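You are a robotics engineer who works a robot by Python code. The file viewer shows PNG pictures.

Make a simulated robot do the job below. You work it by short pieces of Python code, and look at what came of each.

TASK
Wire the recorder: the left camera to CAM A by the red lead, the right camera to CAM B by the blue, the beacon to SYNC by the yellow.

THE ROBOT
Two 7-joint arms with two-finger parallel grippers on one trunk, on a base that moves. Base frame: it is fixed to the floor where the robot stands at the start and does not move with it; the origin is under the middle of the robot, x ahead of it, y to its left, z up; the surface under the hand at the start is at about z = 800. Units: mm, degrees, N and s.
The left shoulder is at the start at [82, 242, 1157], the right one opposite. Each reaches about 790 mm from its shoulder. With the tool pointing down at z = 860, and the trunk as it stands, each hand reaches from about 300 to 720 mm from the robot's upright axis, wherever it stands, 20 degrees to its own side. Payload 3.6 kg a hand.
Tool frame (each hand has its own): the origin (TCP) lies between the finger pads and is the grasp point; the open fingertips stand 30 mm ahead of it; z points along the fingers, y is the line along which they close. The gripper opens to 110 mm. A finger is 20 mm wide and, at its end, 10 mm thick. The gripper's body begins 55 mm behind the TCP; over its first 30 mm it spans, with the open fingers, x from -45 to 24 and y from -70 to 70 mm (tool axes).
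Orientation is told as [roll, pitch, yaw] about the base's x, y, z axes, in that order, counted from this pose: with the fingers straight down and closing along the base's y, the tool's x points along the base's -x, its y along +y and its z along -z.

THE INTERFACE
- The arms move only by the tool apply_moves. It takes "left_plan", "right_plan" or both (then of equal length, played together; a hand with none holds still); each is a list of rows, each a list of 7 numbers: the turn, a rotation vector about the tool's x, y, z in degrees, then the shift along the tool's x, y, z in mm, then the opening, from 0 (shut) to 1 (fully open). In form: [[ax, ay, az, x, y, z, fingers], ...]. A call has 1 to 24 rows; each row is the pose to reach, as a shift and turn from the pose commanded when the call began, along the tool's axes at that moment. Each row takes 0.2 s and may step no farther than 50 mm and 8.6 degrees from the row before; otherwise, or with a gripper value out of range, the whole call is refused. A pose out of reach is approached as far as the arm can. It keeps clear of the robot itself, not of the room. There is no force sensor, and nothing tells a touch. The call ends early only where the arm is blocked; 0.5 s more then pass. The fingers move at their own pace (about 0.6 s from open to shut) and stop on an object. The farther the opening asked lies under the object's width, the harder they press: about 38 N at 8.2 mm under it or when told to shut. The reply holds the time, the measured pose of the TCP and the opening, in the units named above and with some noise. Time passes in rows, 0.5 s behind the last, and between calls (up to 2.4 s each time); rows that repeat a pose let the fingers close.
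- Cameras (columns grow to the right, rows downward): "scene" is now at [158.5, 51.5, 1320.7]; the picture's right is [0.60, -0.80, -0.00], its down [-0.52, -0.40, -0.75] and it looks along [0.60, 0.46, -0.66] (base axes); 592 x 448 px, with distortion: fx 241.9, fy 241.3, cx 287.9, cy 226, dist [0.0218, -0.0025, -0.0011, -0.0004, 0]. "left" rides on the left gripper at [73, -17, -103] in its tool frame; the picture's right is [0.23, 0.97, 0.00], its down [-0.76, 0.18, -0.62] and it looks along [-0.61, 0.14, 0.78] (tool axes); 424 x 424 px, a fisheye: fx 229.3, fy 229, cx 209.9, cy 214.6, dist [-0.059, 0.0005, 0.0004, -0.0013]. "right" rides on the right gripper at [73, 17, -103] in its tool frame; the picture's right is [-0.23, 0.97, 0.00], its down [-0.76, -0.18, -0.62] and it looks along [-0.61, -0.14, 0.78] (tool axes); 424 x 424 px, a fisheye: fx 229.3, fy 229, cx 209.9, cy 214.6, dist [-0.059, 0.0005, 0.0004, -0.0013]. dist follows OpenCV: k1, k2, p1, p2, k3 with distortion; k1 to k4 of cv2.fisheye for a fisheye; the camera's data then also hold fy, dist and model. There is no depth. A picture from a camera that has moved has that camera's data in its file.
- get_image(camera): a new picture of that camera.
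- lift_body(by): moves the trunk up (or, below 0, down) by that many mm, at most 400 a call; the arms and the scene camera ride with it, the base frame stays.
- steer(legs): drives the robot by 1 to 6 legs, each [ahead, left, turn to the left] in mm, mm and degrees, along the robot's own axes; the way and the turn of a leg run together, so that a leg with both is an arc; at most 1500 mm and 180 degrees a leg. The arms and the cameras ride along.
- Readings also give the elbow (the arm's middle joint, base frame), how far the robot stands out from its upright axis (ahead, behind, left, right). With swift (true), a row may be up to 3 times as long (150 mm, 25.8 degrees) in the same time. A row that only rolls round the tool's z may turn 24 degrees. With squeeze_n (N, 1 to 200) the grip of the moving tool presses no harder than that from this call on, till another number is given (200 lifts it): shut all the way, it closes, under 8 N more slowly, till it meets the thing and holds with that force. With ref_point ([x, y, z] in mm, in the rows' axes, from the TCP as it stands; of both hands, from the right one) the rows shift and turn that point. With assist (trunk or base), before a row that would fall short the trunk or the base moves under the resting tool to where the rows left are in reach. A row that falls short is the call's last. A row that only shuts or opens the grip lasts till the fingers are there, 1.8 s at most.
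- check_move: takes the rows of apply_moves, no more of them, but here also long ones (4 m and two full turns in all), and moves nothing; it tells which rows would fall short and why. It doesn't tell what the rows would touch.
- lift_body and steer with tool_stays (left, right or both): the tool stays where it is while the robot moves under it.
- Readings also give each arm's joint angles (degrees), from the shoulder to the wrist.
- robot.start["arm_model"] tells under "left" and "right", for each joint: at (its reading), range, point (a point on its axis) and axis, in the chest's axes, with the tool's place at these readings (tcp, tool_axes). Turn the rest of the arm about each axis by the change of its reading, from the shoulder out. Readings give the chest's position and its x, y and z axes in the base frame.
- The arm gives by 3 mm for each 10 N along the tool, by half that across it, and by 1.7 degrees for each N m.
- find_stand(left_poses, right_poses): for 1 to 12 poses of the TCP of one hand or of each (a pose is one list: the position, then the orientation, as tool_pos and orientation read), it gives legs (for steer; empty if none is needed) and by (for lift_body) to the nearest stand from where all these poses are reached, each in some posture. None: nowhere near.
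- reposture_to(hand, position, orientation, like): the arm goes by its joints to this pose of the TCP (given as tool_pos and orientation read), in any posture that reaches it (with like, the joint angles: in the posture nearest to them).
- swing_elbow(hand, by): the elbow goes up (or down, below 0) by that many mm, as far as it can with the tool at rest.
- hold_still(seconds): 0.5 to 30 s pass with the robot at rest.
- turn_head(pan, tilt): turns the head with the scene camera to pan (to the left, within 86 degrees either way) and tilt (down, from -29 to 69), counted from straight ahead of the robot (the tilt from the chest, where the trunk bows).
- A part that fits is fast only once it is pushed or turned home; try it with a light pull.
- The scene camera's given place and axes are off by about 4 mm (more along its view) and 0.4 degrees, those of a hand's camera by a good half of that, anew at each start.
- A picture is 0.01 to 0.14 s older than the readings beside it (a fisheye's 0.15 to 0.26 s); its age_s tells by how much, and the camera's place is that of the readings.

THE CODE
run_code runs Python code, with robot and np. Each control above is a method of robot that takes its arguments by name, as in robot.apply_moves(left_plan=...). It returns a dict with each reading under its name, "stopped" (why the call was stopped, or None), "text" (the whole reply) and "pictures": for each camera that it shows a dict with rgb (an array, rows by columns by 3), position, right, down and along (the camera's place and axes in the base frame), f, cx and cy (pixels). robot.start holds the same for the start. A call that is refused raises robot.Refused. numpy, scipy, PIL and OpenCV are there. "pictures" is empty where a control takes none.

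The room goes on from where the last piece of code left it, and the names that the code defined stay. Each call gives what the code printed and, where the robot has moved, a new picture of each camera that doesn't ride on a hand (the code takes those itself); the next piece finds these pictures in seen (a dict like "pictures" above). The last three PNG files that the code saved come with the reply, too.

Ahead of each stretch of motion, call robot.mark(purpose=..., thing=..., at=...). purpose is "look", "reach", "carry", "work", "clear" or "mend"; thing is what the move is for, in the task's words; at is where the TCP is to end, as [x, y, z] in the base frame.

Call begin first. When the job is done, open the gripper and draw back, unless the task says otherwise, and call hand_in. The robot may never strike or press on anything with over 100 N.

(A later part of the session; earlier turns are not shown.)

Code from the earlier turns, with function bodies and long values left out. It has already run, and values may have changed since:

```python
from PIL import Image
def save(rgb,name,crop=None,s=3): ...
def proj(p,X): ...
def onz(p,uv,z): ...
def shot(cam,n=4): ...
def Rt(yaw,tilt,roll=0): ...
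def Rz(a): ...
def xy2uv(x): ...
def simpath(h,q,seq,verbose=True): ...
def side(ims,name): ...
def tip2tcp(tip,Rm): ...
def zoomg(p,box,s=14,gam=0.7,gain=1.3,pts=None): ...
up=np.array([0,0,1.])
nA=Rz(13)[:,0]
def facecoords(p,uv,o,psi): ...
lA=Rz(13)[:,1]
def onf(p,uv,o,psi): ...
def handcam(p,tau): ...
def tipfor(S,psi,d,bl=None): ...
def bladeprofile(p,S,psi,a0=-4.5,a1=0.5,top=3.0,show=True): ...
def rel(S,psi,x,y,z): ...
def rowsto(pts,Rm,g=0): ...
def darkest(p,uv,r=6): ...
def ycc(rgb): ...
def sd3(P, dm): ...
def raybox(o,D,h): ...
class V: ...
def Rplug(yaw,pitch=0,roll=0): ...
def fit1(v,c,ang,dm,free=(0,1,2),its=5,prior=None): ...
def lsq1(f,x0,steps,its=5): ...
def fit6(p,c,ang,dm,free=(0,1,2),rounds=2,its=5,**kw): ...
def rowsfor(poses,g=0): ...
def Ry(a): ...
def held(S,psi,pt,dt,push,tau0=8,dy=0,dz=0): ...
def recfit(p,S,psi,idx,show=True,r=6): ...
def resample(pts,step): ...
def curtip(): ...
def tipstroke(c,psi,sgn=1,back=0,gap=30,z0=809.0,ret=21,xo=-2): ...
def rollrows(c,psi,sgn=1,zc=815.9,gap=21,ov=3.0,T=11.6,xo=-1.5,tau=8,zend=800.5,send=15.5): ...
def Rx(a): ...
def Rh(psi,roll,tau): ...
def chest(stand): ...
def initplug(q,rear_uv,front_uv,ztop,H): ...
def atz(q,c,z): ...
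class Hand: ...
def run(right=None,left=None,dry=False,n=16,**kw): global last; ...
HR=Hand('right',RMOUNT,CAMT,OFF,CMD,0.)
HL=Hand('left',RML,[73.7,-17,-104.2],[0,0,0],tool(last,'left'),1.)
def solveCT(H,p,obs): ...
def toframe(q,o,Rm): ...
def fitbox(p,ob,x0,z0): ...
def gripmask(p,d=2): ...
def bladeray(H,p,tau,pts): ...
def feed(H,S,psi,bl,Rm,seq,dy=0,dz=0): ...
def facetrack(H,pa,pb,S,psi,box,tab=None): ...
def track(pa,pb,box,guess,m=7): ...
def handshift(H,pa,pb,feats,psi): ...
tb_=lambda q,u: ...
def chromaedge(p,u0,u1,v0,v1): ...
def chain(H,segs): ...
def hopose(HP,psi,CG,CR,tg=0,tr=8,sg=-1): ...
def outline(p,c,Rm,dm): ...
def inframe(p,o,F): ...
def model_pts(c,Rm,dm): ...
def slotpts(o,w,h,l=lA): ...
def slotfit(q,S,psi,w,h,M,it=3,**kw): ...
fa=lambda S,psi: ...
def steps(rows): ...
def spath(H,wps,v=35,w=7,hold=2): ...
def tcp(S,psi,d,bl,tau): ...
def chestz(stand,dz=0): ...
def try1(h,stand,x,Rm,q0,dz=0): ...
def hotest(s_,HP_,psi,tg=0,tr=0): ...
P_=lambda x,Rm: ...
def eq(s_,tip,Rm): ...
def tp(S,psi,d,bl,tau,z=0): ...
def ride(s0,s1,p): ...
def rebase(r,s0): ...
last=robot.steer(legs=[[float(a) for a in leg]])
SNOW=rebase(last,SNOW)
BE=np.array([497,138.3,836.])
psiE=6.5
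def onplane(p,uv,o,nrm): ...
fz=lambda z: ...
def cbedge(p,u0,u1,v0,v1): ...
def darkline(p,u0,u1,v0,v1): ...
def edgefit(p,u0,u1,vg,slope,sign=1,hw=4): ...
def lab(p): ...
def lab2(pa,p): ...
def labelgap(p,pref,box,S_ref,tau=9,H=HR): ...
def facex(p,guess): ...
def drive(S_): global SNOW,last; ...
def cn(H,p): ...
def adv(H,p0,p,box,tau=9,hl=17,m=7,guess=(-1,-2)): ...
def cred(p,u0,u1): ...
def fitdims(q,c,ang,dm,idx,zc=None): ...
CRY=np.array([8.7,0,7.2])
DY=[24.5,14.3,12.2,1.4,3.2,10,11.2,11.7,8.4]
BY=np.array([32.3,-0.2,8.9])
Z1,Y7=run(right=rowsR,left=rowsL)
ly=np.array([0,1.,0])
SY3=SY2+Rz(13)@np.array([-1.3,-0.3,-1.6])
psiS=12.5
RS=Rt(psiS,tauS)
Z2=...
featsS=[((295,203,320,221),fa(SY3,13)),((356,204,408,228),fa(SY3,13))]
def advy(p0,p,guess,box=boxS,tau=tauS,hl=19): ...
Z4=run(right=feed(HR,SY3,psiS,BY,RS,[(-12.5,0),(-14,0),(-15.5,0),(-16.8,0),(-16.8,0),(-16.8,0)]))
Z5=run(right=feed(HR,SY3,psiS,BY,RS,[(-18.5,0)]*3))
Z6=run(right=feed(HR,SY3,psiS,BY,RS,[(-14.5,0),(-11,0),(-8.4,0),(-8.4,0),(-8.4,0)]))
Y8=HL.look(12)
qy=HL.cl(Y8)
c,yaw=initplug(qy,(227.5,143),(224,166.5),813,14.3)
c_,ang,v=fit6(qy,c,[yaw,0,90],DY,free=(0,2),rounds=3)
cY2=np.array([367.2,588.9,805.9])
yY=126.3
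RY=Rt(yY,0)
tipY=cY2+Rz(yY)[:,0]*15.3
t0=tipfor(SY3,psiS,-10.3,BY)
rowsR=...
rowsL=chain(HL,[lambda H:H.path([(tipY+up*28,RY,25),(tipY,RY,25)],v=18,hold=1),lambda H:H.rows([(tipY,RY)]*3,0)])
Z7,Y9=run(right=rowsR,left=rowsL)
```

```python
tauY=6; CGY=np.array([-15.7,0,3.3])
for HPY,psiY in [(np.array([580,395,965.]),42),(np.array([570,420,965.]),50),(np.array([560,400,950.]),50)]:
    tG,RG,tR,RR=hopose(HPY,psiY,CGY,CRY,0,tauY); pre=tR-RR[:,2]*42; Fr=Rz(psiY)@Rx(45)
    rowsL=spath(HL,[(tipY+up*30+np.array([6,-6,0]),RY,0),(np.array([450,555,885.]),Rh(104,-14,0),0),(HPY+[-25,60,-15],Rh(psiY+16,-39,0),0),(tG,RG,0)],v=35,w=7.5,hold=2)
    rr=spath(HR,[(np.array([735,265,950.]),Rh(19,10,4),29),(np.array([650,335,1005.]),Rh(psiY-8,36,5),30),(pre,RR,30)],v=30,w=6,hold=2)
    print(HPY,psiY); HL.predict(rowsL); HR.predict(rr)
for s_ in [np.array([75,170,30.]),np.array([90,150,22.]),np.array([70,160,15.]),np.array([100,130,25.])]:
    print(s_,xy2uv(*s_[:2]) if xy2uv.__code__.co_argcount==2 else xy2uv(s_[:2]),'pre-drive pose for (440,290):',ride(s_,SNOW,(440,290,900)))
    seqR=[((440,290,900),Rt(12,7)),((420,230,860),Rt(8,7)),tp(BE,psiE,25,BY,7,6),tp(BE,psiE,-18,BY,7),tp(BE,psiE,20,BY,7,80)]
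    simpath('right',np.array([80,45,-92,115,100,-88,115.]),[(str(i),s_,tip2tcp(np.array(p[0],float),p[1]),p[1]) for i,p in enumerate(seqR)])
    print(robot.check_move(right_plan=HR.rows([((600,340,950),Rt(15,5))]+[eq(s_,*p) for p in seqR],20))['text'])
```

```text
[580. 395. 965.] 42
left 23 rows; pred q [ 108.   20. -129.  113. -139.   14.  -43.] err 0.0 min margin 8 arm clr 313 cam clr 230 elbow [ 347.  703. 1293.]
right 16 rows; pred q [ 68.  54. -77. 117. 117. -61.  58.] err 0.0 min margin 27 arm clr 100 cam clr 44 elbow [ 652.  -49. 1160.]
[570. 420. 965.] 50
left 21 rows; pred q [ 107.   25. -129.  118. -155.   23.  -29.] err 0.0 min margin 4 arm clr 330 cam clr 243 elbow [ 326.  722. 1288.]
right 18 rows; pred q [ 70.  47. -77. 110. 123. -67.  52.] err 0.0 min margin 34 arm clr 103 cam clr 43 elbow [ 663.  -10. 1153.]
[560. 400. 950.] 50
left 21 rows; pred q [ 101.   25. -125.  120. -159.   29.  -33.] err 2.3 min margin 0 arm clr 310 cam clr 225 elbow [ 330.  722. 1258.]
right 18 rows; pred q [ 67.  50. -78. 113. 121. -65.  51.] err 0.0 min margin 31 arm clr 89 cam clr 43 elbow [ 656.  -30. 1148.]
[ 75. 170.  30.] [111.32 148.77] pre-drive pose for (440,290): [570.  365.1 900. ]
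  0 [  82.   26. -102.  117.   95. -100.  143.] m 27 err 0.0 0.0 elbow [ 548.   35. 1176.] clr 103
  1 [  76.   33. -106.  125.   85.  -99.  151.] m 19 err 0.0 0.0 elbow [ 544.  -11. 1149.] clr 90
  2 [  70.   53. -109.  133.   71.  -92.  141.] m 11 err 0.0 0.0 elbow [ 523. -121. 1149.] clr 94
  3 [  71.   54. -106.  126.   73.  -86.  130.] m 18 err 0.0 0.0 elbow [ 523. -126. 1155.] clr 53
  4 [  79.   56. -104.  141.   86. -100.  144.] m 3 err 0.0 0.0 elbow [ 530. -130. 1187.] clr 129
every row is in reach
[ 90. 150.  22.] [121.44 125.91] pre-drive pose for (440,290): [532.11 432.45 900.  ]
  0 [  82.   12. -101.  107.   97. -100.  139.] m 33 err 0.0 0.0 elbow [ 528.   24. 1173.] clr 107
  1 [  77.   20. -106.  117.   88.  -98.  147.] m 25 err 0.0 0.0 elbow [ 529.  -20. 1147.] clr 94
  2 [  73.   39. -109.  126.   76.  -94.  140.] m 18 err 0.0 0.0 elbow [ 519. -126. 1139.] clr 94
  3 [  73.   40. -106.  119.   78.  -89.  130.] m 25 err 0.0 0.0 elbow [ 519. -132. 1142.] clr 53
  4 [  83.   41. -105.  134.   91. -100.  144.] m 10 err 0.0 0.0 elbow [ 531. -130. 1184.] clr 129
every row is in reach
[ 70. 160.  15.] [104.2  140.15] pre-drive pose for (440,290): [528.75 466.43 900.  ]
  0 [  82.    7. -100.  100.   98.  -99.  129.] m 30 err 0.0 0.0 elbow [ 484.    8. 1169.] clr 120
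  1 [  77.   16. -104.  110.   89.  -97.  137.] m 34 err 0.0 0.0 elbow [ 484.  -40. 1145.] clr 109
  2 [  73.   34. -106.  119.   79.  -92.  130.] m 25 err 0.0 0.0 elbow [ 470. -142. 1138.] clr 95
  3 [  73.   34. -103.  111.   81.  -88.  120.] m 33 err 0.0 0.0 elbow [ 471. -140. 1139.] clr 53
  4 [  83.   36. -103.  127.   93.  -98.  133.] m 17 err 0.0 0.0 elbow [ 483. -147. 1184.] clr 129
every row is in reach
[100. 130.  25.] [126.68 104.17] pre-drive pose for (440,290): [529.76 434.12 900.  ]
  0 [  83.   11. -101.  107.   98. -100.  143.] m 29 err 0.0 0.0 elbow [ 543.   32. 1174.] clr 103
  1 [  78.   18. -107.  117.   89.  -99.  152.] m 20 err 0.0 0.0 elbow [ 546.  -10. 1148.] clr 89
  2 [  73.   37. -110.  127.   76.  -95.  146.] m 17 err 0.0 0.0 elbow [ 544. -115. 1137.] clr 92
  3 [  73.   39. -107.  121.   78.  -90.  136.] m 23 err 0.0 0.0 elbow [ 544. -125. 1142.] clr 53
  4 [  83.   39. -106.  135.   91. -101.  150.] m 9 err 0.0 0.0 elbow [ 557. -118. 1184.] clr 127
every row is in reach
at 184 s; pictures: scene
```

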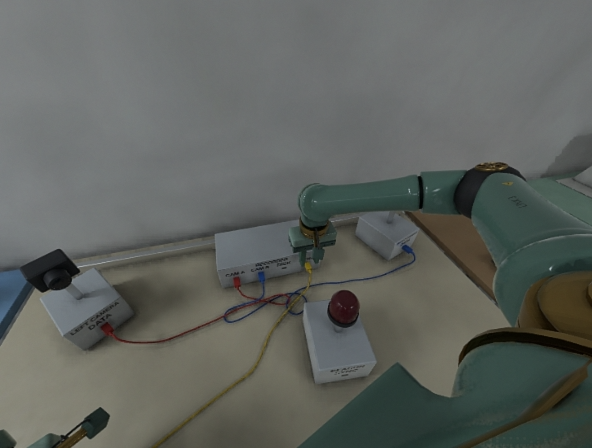

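```python
def hopose2(HP,psi,CG,CR,tg,tr,rl):
    Fg=Rz(psi)@Rx(rl); Fr=Rz(psi)@Rx(rl+90)
    return HP-Fg@CG,Rh(psi,rl,tg),HP-Fr@CR,Rh(psi,rl+90,tr),Fr
for HPY,psiY,rl_ in [(np.array([600,440,965.]),42,-45),(np.array([600,440,965.]),42,-36),(np.array([585,440,965.]),38,-36),(np.array([600,460,965.]),42,-38)]:
    tG,RG,tR,RR,Fr=hopose2(HPY,psiY,CGY,CRY,0,tauY,rl_); pre=tR-RR[:,2]*42
    rowsL=spath(HL,[(tipY+up*30+np.array([8,-5,0]),RY,0),(np.array([470,575,880.]),Rh(100,-10,0),0),(HPY+[-22,45,-15],Rh(psiY+16,rl_+6,0),0),(tG,RG,0)],v=35,w=7.5,hold=2)
    rr=spath(HR,[(np.array([740,275,950.]),Rh(19,12,4),29),(pre+[45,-55,15],Rh(psiY-6,rl_+80,5),30),(pre,RR,30)],v=30,w=6.5,hold=2)
    print(HPY,psiY,rl_); HL.predict(rowsL); HR.predict(rr); HR.predict(chain(HR,[lambda H:rr,lambda H:H.path([(tR,RR,27)],v=18)]))
```

```text
[600. 440. 965.] 42 -45
left 23 rows; pred q [ 108.   23. -131.  106.  -91.    9.  -91.] err 0.0 min margin 16 arm clr 351 cam clr 264 elbow [ 333.  715. 1293.]
right 15 rows; pred q [ 70.  45. -76. 107. 118. -64.  58.] err 0.0 min margin 33 arm clr 105 cam clr 45 elbow [ 664.   -4. 1151.]
right 18 rows; pred q [ 67.  40. -78. 105. 112. -60.  59.] err 0.0 min margin 33 arm clr 79 cam clr 45 elbow [ 661.   21. 1132.]
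[600. 440. 965.] 42 -36
left 22 rows; pred q [ 100.   25. -116.  105. -101.   35.  -98.] err 0.0 min margin 18 arm clr 338 cam clr 252 elbow [ 330.  722. 1260.]
right 17 rows; pred q [ 64.  47. -73. 104. 127. -59.  44.] err 0.0 min margin 35 arm clr 88 cam clr 44 elbow [ 654.  -18. 1134.]
right 20 rows; pred q [ 62.  42. -75. 102. 121. -55.  46.] err 0.0 min margin 35 arm clr 64 cam clr 44 elbow [ 653.    7. 1117.]
[585. 440. 965.] 38 -36
left 22 rows; pred q [ 101.   27. -117.  106.  -97.   34. -105.] err 0.0 min margin 18 arm clr 343 cam clr 262 elbow [ 324.  727. 1262.]
right 16 rows; pred q [ 63.  49. -75. 111. 118. -52.  52.] err 0.0 min margin 29 arm clr 78 cam clr 44 elbow [ 650.  -29. 1134.]
right 19 rows; pred q [ 62.  43. -77. 108. 112. -49.  54.] err 0.0 min margin 29 arm clr 55 cam clr 44 elbow [ 651.   -1. 1117.]
[600. 460. 965.] 42 -38
left 22 rows; pred q [ 100.   28. -117.  104.  -96.   32. -104.] err 0.0 min margin 18 arm clr 359 cam clr 271 elbow [ 317.  733. 1259.]
right 16 rows; pred q [ 66.  43. -74. 102. 123. -60.  49.] err 0.0 min margin 37 arm clr 90 cam clr 44 elbow [ 659.    4. 1133.]
right 19 rows; pred q [ 64.  38. -76.  99. 118. -57.  50.] err 0.0 min margin 37 arm clr 66 cam clr 44 elbow [ 655.   29. 1116.]
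at 184 s; pictures: none, as the robot has not moved
```

```python
HPY,psiY,rl_=np.array([600,450,972.]),42,-37
tG,RG,tR,RR,Fr=hopose2(HPY,psiY,CGY,CRY,0,tauY,rl_); pre=tR-RR[:,2]*42
rowsL=spath(HL,[(tipY+up*30+np.array([8,-5,0]),RY,0),(np.array([470,575,880.]),Rh(100,-10,0),0),(HPY+[-22,45,-15],Rh(psiY+16,rl_+6,0),0),(tG,RG,0)],v=35,w=7.5,hold=2)
rr=spath(HR,[(np.array([740,275,950.]),Rh(19,12,4),29),(pre+[45,-55,15],Rh(psiY-6,rl_+80,5),30),(pre,RR,30)],v=28,w=6,hold=2)
n=max(len(rr),len(rowsL)); print(len(rr),len(rowsL))
rowsR=[[0,0,0,0,0,0,HR.g]]*(n-len(rr))+rr
run(left=rowsL,right=rowsR,dry=True)
robot.mark(purpose='carry',thing='second plug of the yellow lead, to the right hand',at=list(tip2tcp(tG,RG)))
pr,pl=run(left=rowsL,right=rowsR)
side([Image.fromarray(pr['rgb']).resize((848,848),Image.LANCZOS),Image.fromarray(pl['rgb']).resize((848,848),Image.LANCZOS)],'a.png')
hcL=HL.handcam(pl,0); hcR=HR.handcam(pr,tauY)
exp=Fr.T@(HPY-HR.tip()); print('expected in right frame',exp)
cR,aR,v1=fit6(hcR,exp,[0,0,0],DY,free=(0,),rounds=3)
print('on the expected height',atz(hcR,cR,exp[2]+1.2))
side([zoomg(pr,(180,125,250,205),10,pts=outline(hcR,exp,Rplug(0,0,0),DY)),zoomg(pl,(180,120,250,200),10,pts=outline(hcL,CGY,Rplug(0,0,90),DY))],'b.png')
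```

```text
18 22
right 22 rows; pred q [ 66.  45. -73. 104. 125. -60.  48.] err 0.0 min margin 36 arm clr 93 cam clr 42 elbow [ 657.   -8. 1136.]
left 22 rows; pred q [ 101.   27. -115.  105.  -99.   34. -101.] err 0.0 min margin 18 arm clr 351 cam clr 265 elbow [ 322.  729. 1262.]
every row is in reach
t 188.3 stop None []
right tip [608.75 420.72 992.8 ] gap 28.9 | cam-cmd [-1.65 -3.73 -1.56] rot [-0.37  0.03  0.27] read-cmd [-3.68 -5.26  2.24]
   q [66.0, 46.2, -73.7, 105.0, 125.3, -60.2, 48.4] elb [657.0, -11.1, 1139.1]
left tip [613.   459.03 969.36] gap 11.8 | cam-cmd [ 1.11 -1.83  1.49] rot [-0.33 -0.28  0.37] read-cmd [-2.43 -1.67 -0.02]
   q [101.1, 27.5, -115.7, 105.8, -99.6, 33.8, -99.4] elb [323.4, 725.7, 1260.2]
expected in right frame [ 13.09   0.   -34.57]
centre [ 13.65  -1.6  -33.  ] yaw,pitch(nose down),roll [1.4 0.  0. ] rms 1.44
on the expected height [ 13.89  -1.64 -33.37]
at 188 s; pictures: scene, a.png, b.png
```

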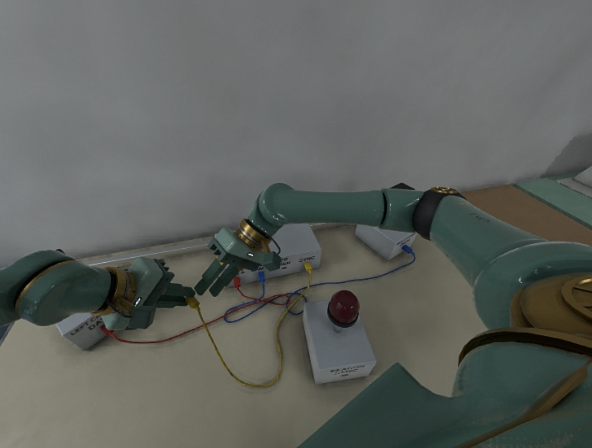

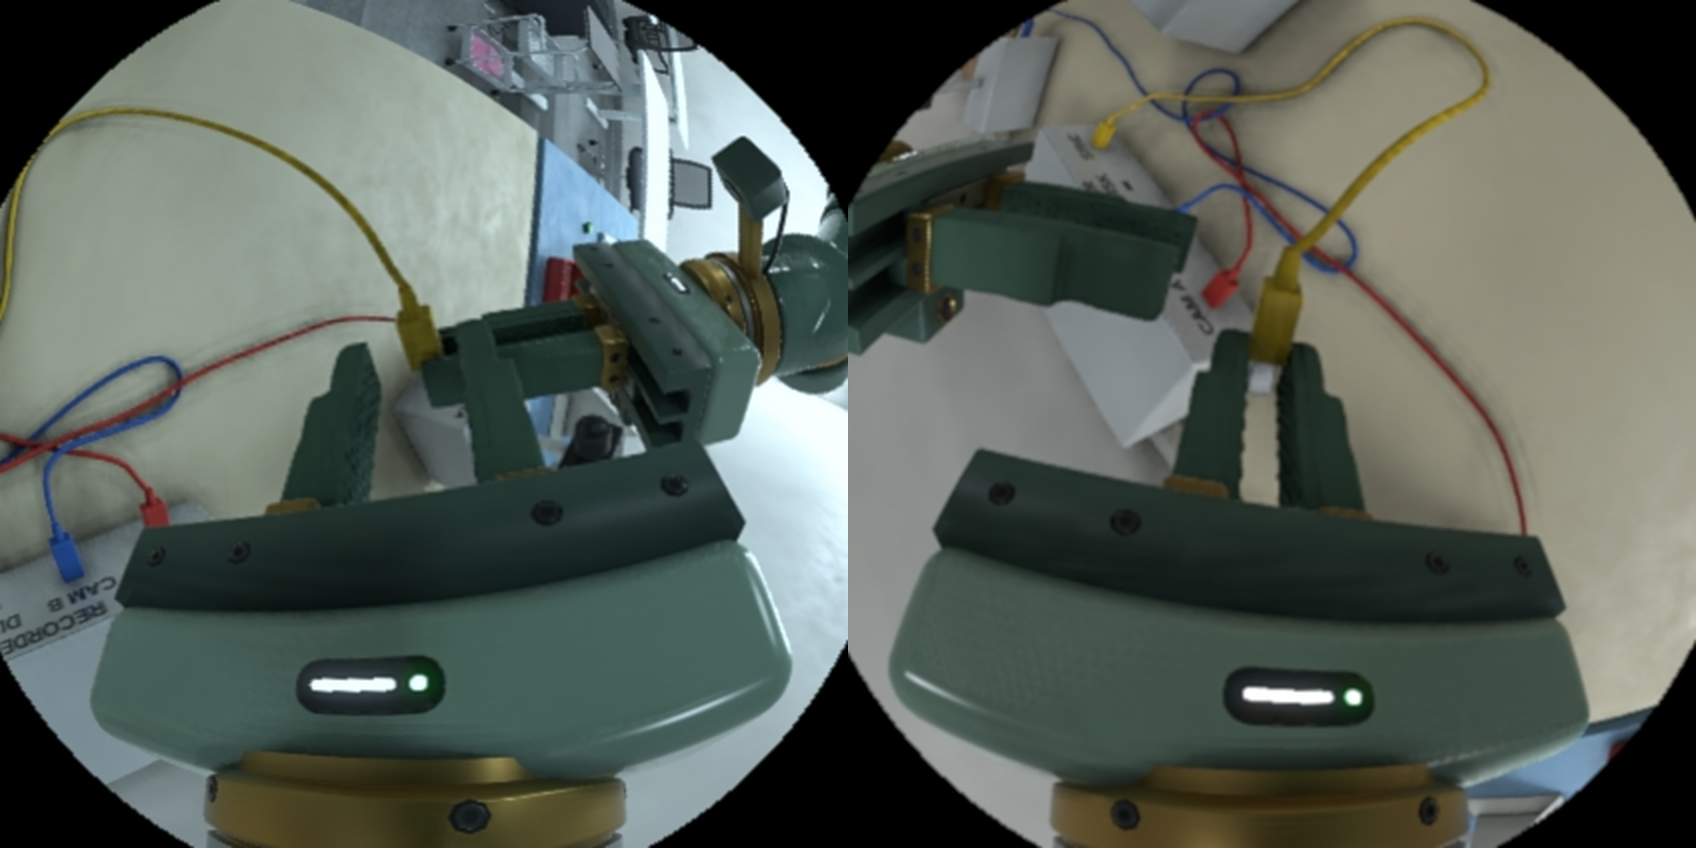

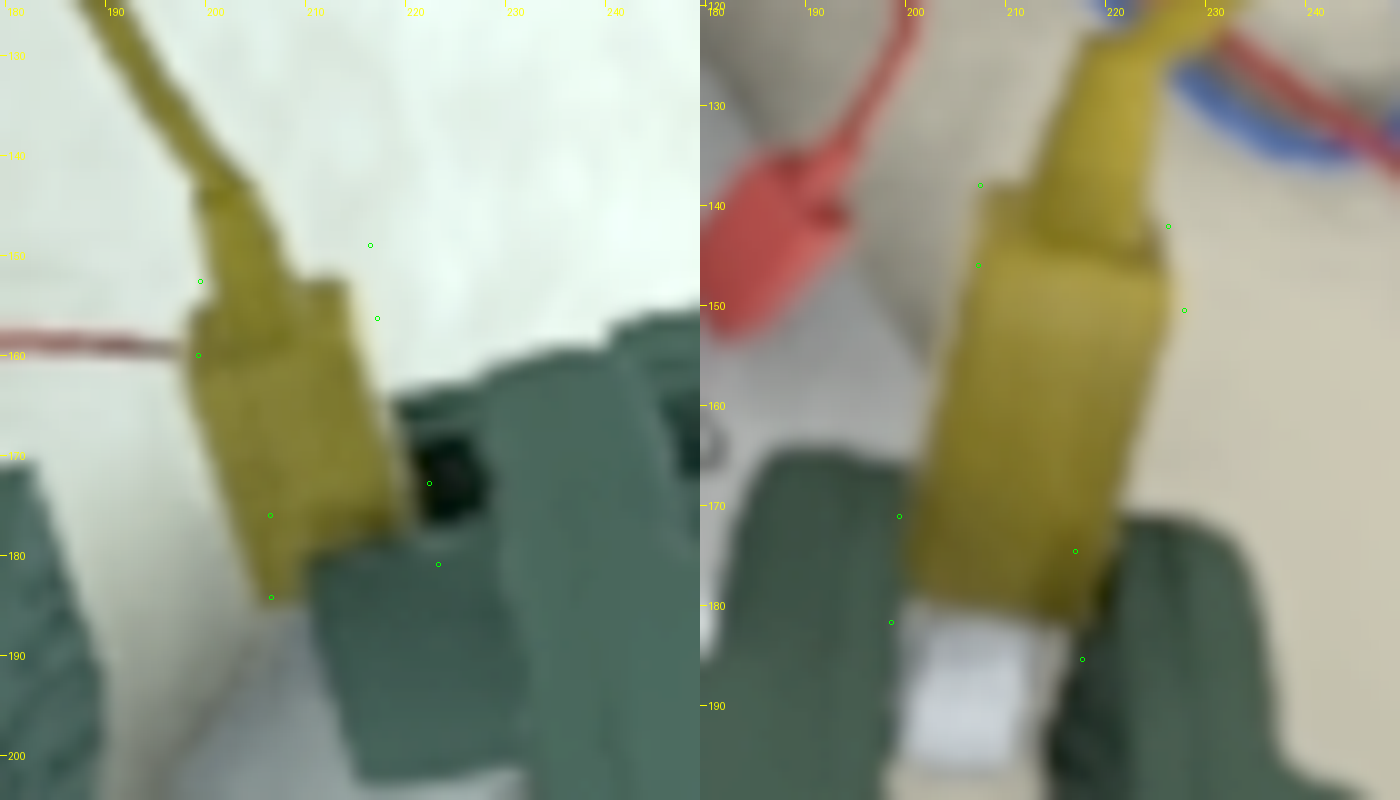

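```python
tR2=tR+Fr@np.array([0.8,-1.4,0])
robot.mark(purpose='reach',thing='second plug of the yellow lead, in the left hand',at=list(tip2tcp(tR2,RR)))
rows=chain(HR,[lambda H:H.path([(tR2,RR,27)],v=18,hold=1),lambda H:H.rows([(tR2,RR)]*3,0)])
W1=run(right=rows)
pl2=shot('left',8)
side([zoomg(W1,(170,150,260,240),9),zoomg(pl2,(170,110,260,200),9)],'b.png'); print(last['left_finger_gap'])
```

```text
t 190.2 stop None []
right tip [590.85 448.36 966.55] gap 13.9 | cam-cmd [-2.19 -3.64 -0.45] rot [-0.15  0.21  0.43] read-cmd [-2.48 -6.    2.  ]
   q [64.7, 40.9, -76.6, 102.4, 120.2, -55.5, 48.1] elb [659.6, 11.0, 1127.8]
11.8
at 190 s; pictures: scene, b.png
```

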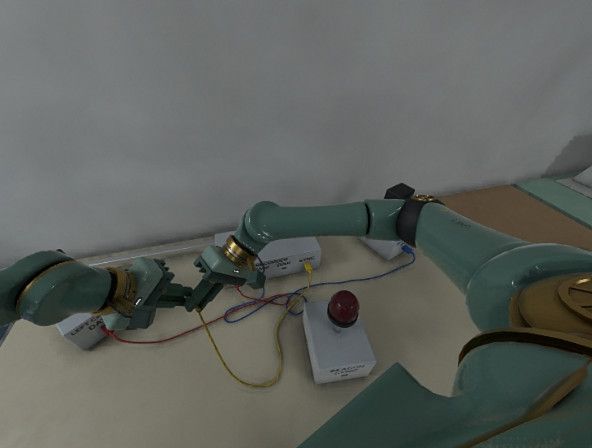

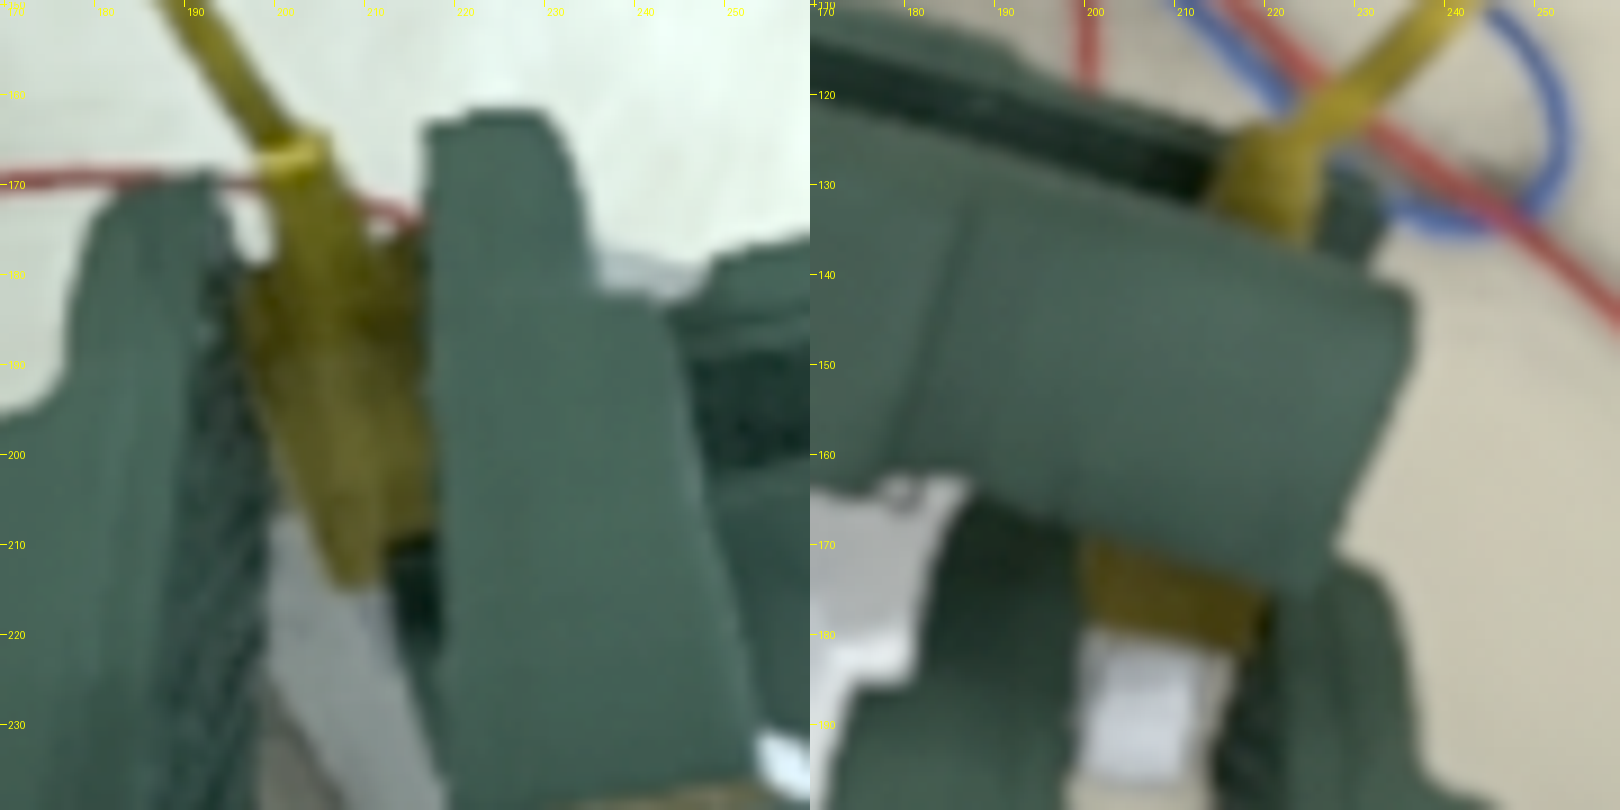

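```python
pl2['pose']=HL.campose(pl2); hcL=HL.handcam(pl2,0)
side([zoomg(pl2,(195,120,250,205),12,gain=1.6)],'b.png')
for uv in [(236.6,148),(232.8,159),(228.6,169.5)]: print('fingertip edge in left frame',onz(hcL,uv,3.3+7+10))
for uv in [(220.8,122.8),(205.4,196.3),(209,181)]: print('plug',onz(hcL,uv,3.3+(3 if uv[1]<150 else 5.9)))
hcR=HR.handcam(W1,tauY); print(onz(hcR,(206.3,215.3),8.0+6.1))
SC=np.array([70,160,15.]); tauE=tauY+1.0
tp_=ride(SC,SNOW,(440,295,905)); Rp_=Rt(12+SNOW[2]-SC[2],tauE); print(tp_)
tlL=np.array([480,680,1030.]); RlL=Rt(75,0); print('left after the drive',ride(SNOW,SC,tlL))
rowsL=chain(HL,[lambda H:H.rows([(tG,RG)],28),lambda H:spath(H,[(tG-RG[:,2]*55,RG,30),(np.array([535,580,1040.]),Rh(56,-22,0),45),(tlL,RlL,60)],v=35,w=7,hold=0)])
rr=spath(HR,[(np.array([562,452,945.]),Rh(35,27,6.5),0),(tp_,Rp_,0)],v=25,w=6.5,hold=0)
rowsR=[[0,0,0,0,0,0,0]]*5+rr
print(len(rowsL),len(rowsR)); run(left=rowsL,right=rowsR,dry=True)
```

```text
fingertip edge in left frame [-34.27   8.43  20.3 ]
fingertip edge in left frame [-27.47   8.22  20.3 ]
fingertip edge in left frame [-20.66   7.71  20.3 ]
plug [-42.43  -1.6    6.3 ]
plug [7.14 0.52 9.2 ]
plug [-4.66  0.22  9.2 ]
[19.95 -6.67 14.1 ]
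[527.45 471.26 905.  ]
left after the drive [ 448.19  508.91 1030.  ]
13 16
right 16 rows; pred q [  89.    4. -107.   98.  101.  -90.  127.] err 0.0 min margin 27 arm clr 71 cam clr 108 elbow [ 640.  219. 1207.]
left 16 rows; pred q [ 128.   42. -133.  108.  -94.   77. -104.] err 0.0 min margin 14 arm clr 351 cam clr 265 elbow [ 223.  755. 1363.]
every row is in reach
at 190 s; pictures: scene, b.png
```

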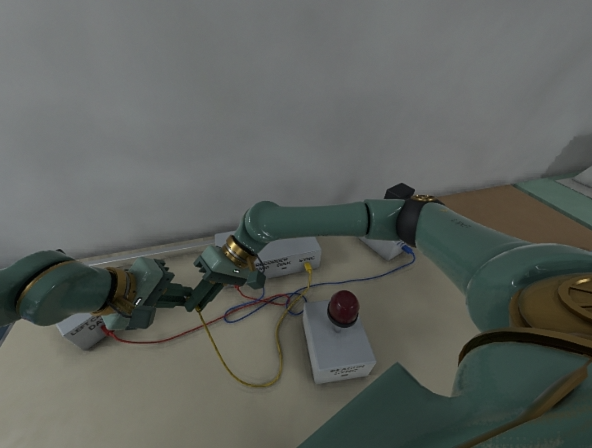

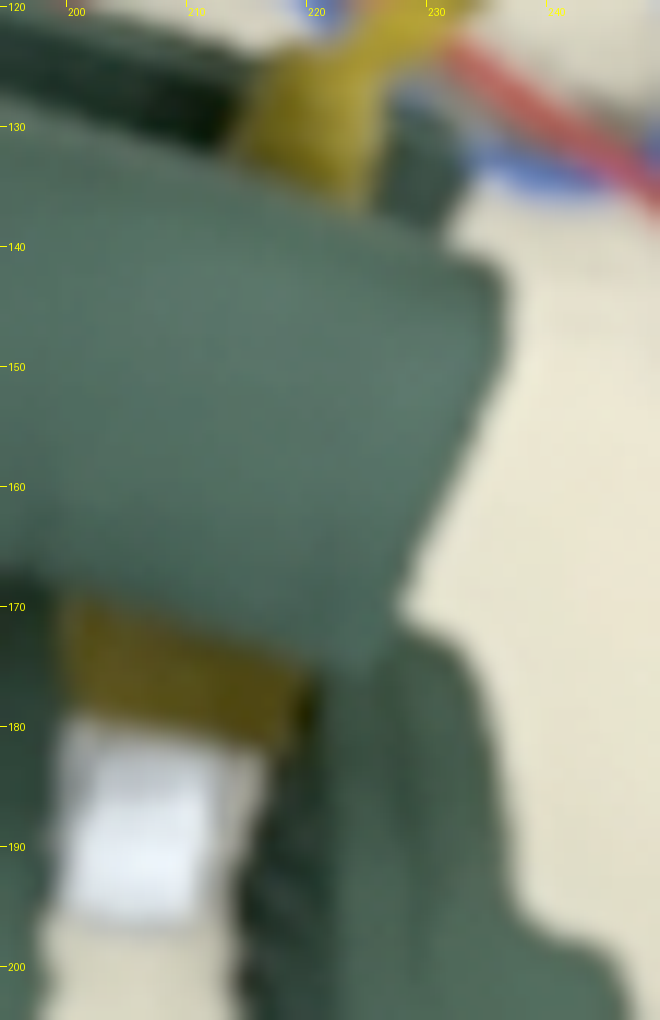

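```python
tauE=7.6; BY=np.array([32.0,-0.1,8.4])
Rp_=Rt(12+SNOW[2]-SC[2],tauE); tlL=np.array([490,690,1000.]); RlL=Rt(68,0)
rowsL=chain(HL,[lambda H:H.rows([(tG,RG)],28),lambda H:spath(H,[(tG-RG[:,2]*55,RG,30),(np.array([540,585,1025.]),Rh(54,-22,0),42),(tlL,RlL,55)],v=35,w=7,hold=0)])
rr=spath(HR,[(np.array([562,452,945.]),Rh(35,27,6.5),0),(tp_,Rp_,0)],v=25,w=6.5,hold=0)
rowsR=[[0,0,0,0,0,0,0]]*5+rr
HL.predict(rowsL)
robot.mark(purpose='carry',thing='second plug of the yellow lead, to the beacon',at=list(tip2tcp(tipfor(BE,psiE,-10.4,BY),Rt(psiE,tauE))))
W2,V2=run(left=rowsL,right=rowsR)
assert last['stopped'] is None and abs(last['right_finger_gap']-13.9)<1
drive(SC)
W3=HR.look(); V3=HL.look()
side([Image.fromarray(W3['rgb']).resize((848,848),Image.LANCZOS),Image.fromarray(V3['rgb']).resize((848,848),Image.LANCZOS)],'a.png')
```

```text
left 12 rows; pred q [ 123.   41. -133.  104.  -94.   74. -111.] err 0.0 min margin 14 arm clr 351 cam clr 265 elbow [ 237.  757. 1347.]
t 194.0 stop None []
right tip [527.45 471.26 905.  ] gap 13.9 | cam-cmd [-0.22 -5.14 -1.77] rot [-0.01  0.19  0.27] read-cmd [-3.03 -6.7   0.76]
   q [89.2, 5.2, -106.2, 100.2, 99.8, -90.9, 128.8] elb [642.9, 216.3, 1204.4]
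left tip [ 490.  690. 1000.] gap 54.7 | cam-cmd [-0.77 -1.44 -1.  ] rot [-0.11 -0.17  0.14] read-cmd [-3.72 -3.13 -0.4 ]
   q [120.8, 43.1, -128.8, 105.2, -98.5, 77.5, -110.9] elb [231.0, 766.1, 1336.0]
[-157.74018377734083, -27.037030760431307, -15.0] None [71.3, 159.1, 15.0] [105.1, 166.8, 1249.3]
right tip [441.3 294.1 905. ] gap 13.9 | cam-cmd [-4.81 -4.4  -1.09] rot [0.2  0.2  0.39] read-cmd [-5.95 -5.89 -0.24]
   q [89.2, 5.3, -106.1, 100.3, 99.7, -90.8, 128.7] elb [486.8, 17.8, 1206.5]
left tip [ 461.74  515.08 1000.  ] gap 54.7 | cam-cmd [-1.86 -1.45  0.9 ] rot [-0.07 -0.31  0.22] read-cmd [-4.79 -2.44  0.3 ]
   q [120.8, 43.1, -128.8, 105.2, -98.4, 77.5, -110.9] elb [229.1, 654.1, 1332.9]
at 196 s; pictures: scene, a.png
```

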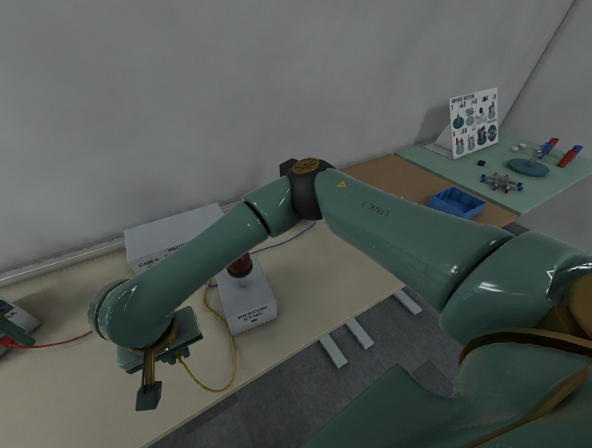

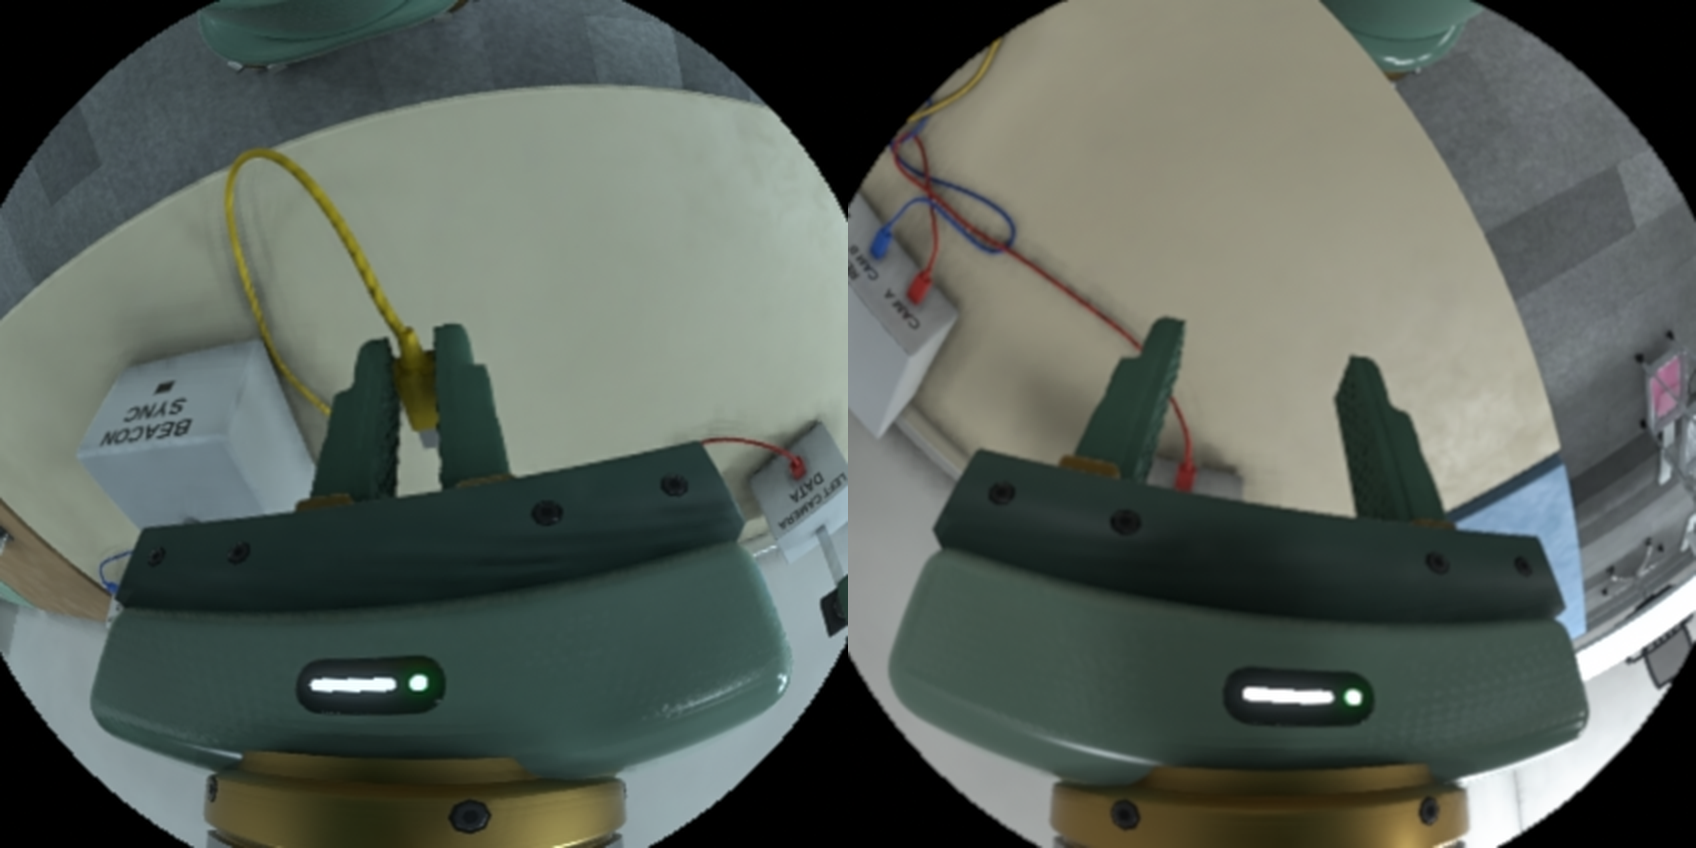

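```python
q=HR.cl(W3)
print('slot',onz(q,(82.7,193.2),836.3))
side([zoomg(W3,(30,155,170,270),9,gain=1.3)],'b.png')
for nm,uv,z in [('TFL',(106,223),885.5),('TFR',(39.5,228),885.5),('BFL',(130,170),802.6),('BFR',(62.5,184),802.6)]: print(nm,onz(q,uv,z))
hcR=HR.handcam(W3,tauE); side([zoomg(W3,(195,200,230,235),20,gain=1.3)],'a.png')
```

```text
slot [502.72 142.46 836.3 ]
TFL [503.59 191.68 885.5 ]
TFR [510.29  88.69 885.5 ]
BFL [498.57 199.77 802.6 ]
BFR [509.25  86.81 802.6 ]
at 196 s; pictures: b.png, a.png
```

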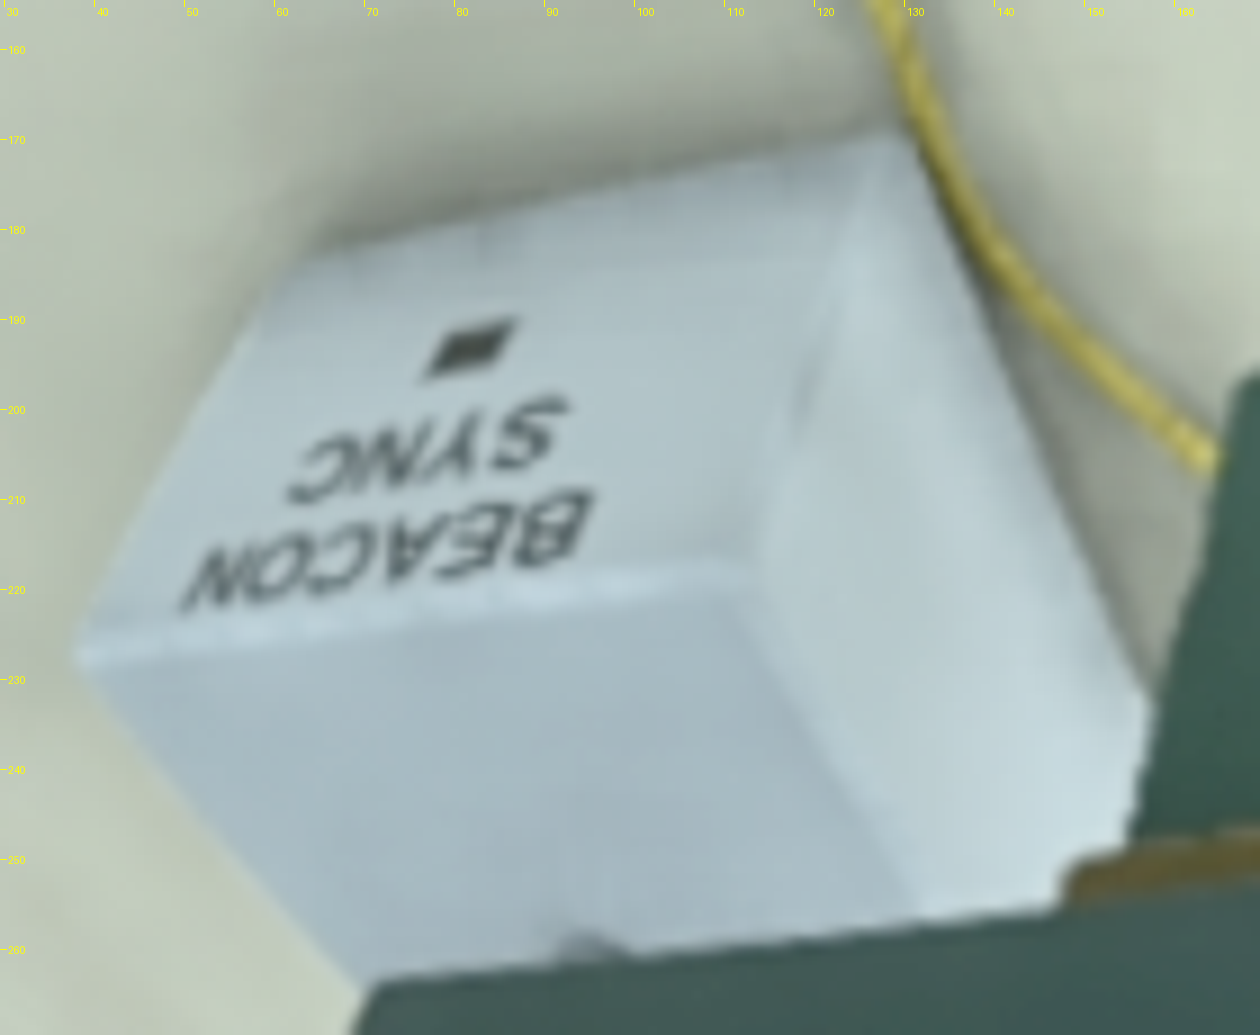

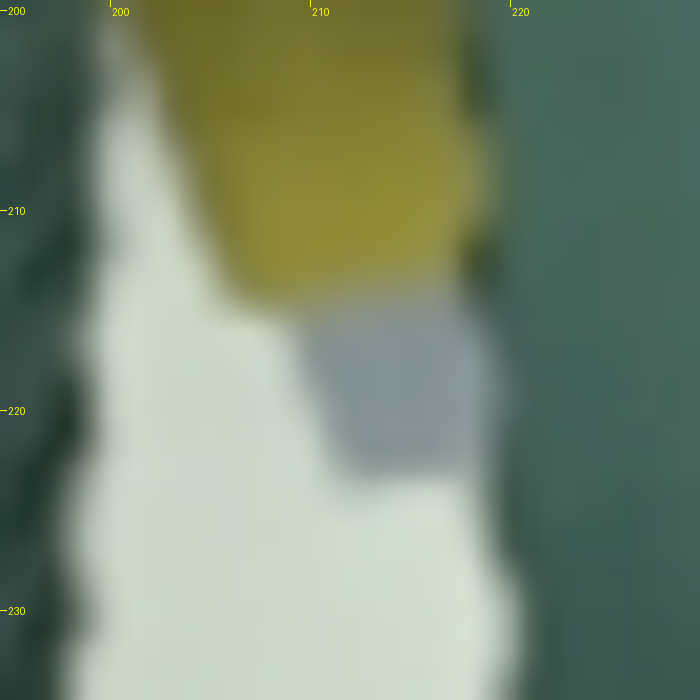

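```python
o,x,rms=slotfit(q,onz(q,(81.9,193.2),836.3),6.5,13.2,9.7,gripmask(W3,1)); o=atz(q,o,836.3); print(o,x,rms)
bl_,br_=onz(q,(130,168.7),802.6),onz(q,(63.5,183.2),802.6); print(bl_,br_,'heading',np.degrees(np.arctan2(*(bl_-br_)[[1,0]]))-90)
a_,b_=onz(q,(130.5,169),802.6),onz(q,(157.5,232.5),802.6); print('side heading',np.degrees(np.arctan2(*(b_-a_)[[1,0]])))
print('nose corner',onz(hcR,(211.3,224.0),8.4+4.2))
BE2=o.copy(); psiE=6.3; RE=Rt(psiE,tauE); BEAC=np.array([582.,155.])
tE=tipfor(BE2,psiE,16,BY)+up*5
rowsR=spath(HR,[(np.array([428,215,875.]),Rt(9,tauE),0),(np.array([436,150,843.]),RE,0),(tE,RE,0)],v=24,w=6,hold=2)
run(right=rowsR,dry=True)
HR.predict(chain(HR,[lambda H:rowsR,lambda H:H.path([(tipfor(BE2,psiE,-18,BY),RE,0)],v=18)]))
```

```text
[502.64 141.06 836.3 ] [0.74] 3.1482569493840193
[496.65 200.21 802.6 ] [508.07  89.4  802.6 ] heading 5.888281017355297
side heading 6.670758624416703
nose corner [31.44 -5.78 12.6 ]
right 12 rows; pred q [  82.   31. -115.  116.   80.  -83.  129.] err 0.0 min margin 25 arm clr 85 cam clr 165 elbow [ 484. -123. 1171.]
every row is in reach
right 15 rows; pred q [  82.   30. -114.  110.   82.  -80.  121.] err 0.0 min margin 25 arm clr 52 cam clr 131 elbow [ 484. -122. 1172.]
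at 196 s; pictures: scene
```

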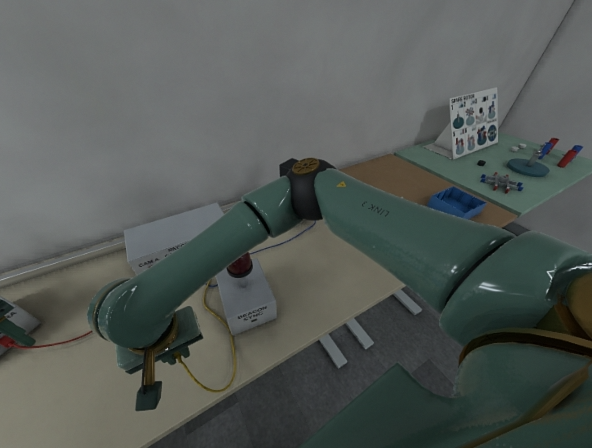

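```python
BY=np.array([31.7,-0.05,8.4])
robot.mark(purpose='carry',thing='second plug of the yellow lead, to the beacon',at=list(tip2tcp(tipfor(BE2,psiE,-10.4,BY),RE)))
W4=run(right=rowsR)
hcR=HR.handcam(W4,tauE); o0=Rz(psiE).T@(BE2-HR.tip()); print(o0)
save(W4['rgb'],'a.png',s=2)
side([zoomg(W4,(190,195,240,250),16,gain=1.5,pts=proj(hcR,slotpts(o0,13.2,9.7,ly))),zoomg(W4,(140,170,300,250),5,gain=1.5,pts=proj(hcR,[o0+[0,a,-33.7] for a in np.arange(-59,60,11.8)]))],'b.png')
```

```text
t 198.2 stop None []
right tip [454.92 135.89 832.9 ] gap 13.9 | cam-cmd [-2.06 -3.66 -3.1 ] rot [0.4  0.31 0.53] read-cmd [-3.41 -4.87 -0.24]
   q [82.6, 31.6, -115.4, 117.8, 79.2, -82.3, 128.7] elb [488.2, -130.2, 1170.8]
[48.  -0.1  3.4]
at 198 s; pictures: scene, a.png, b.png
```

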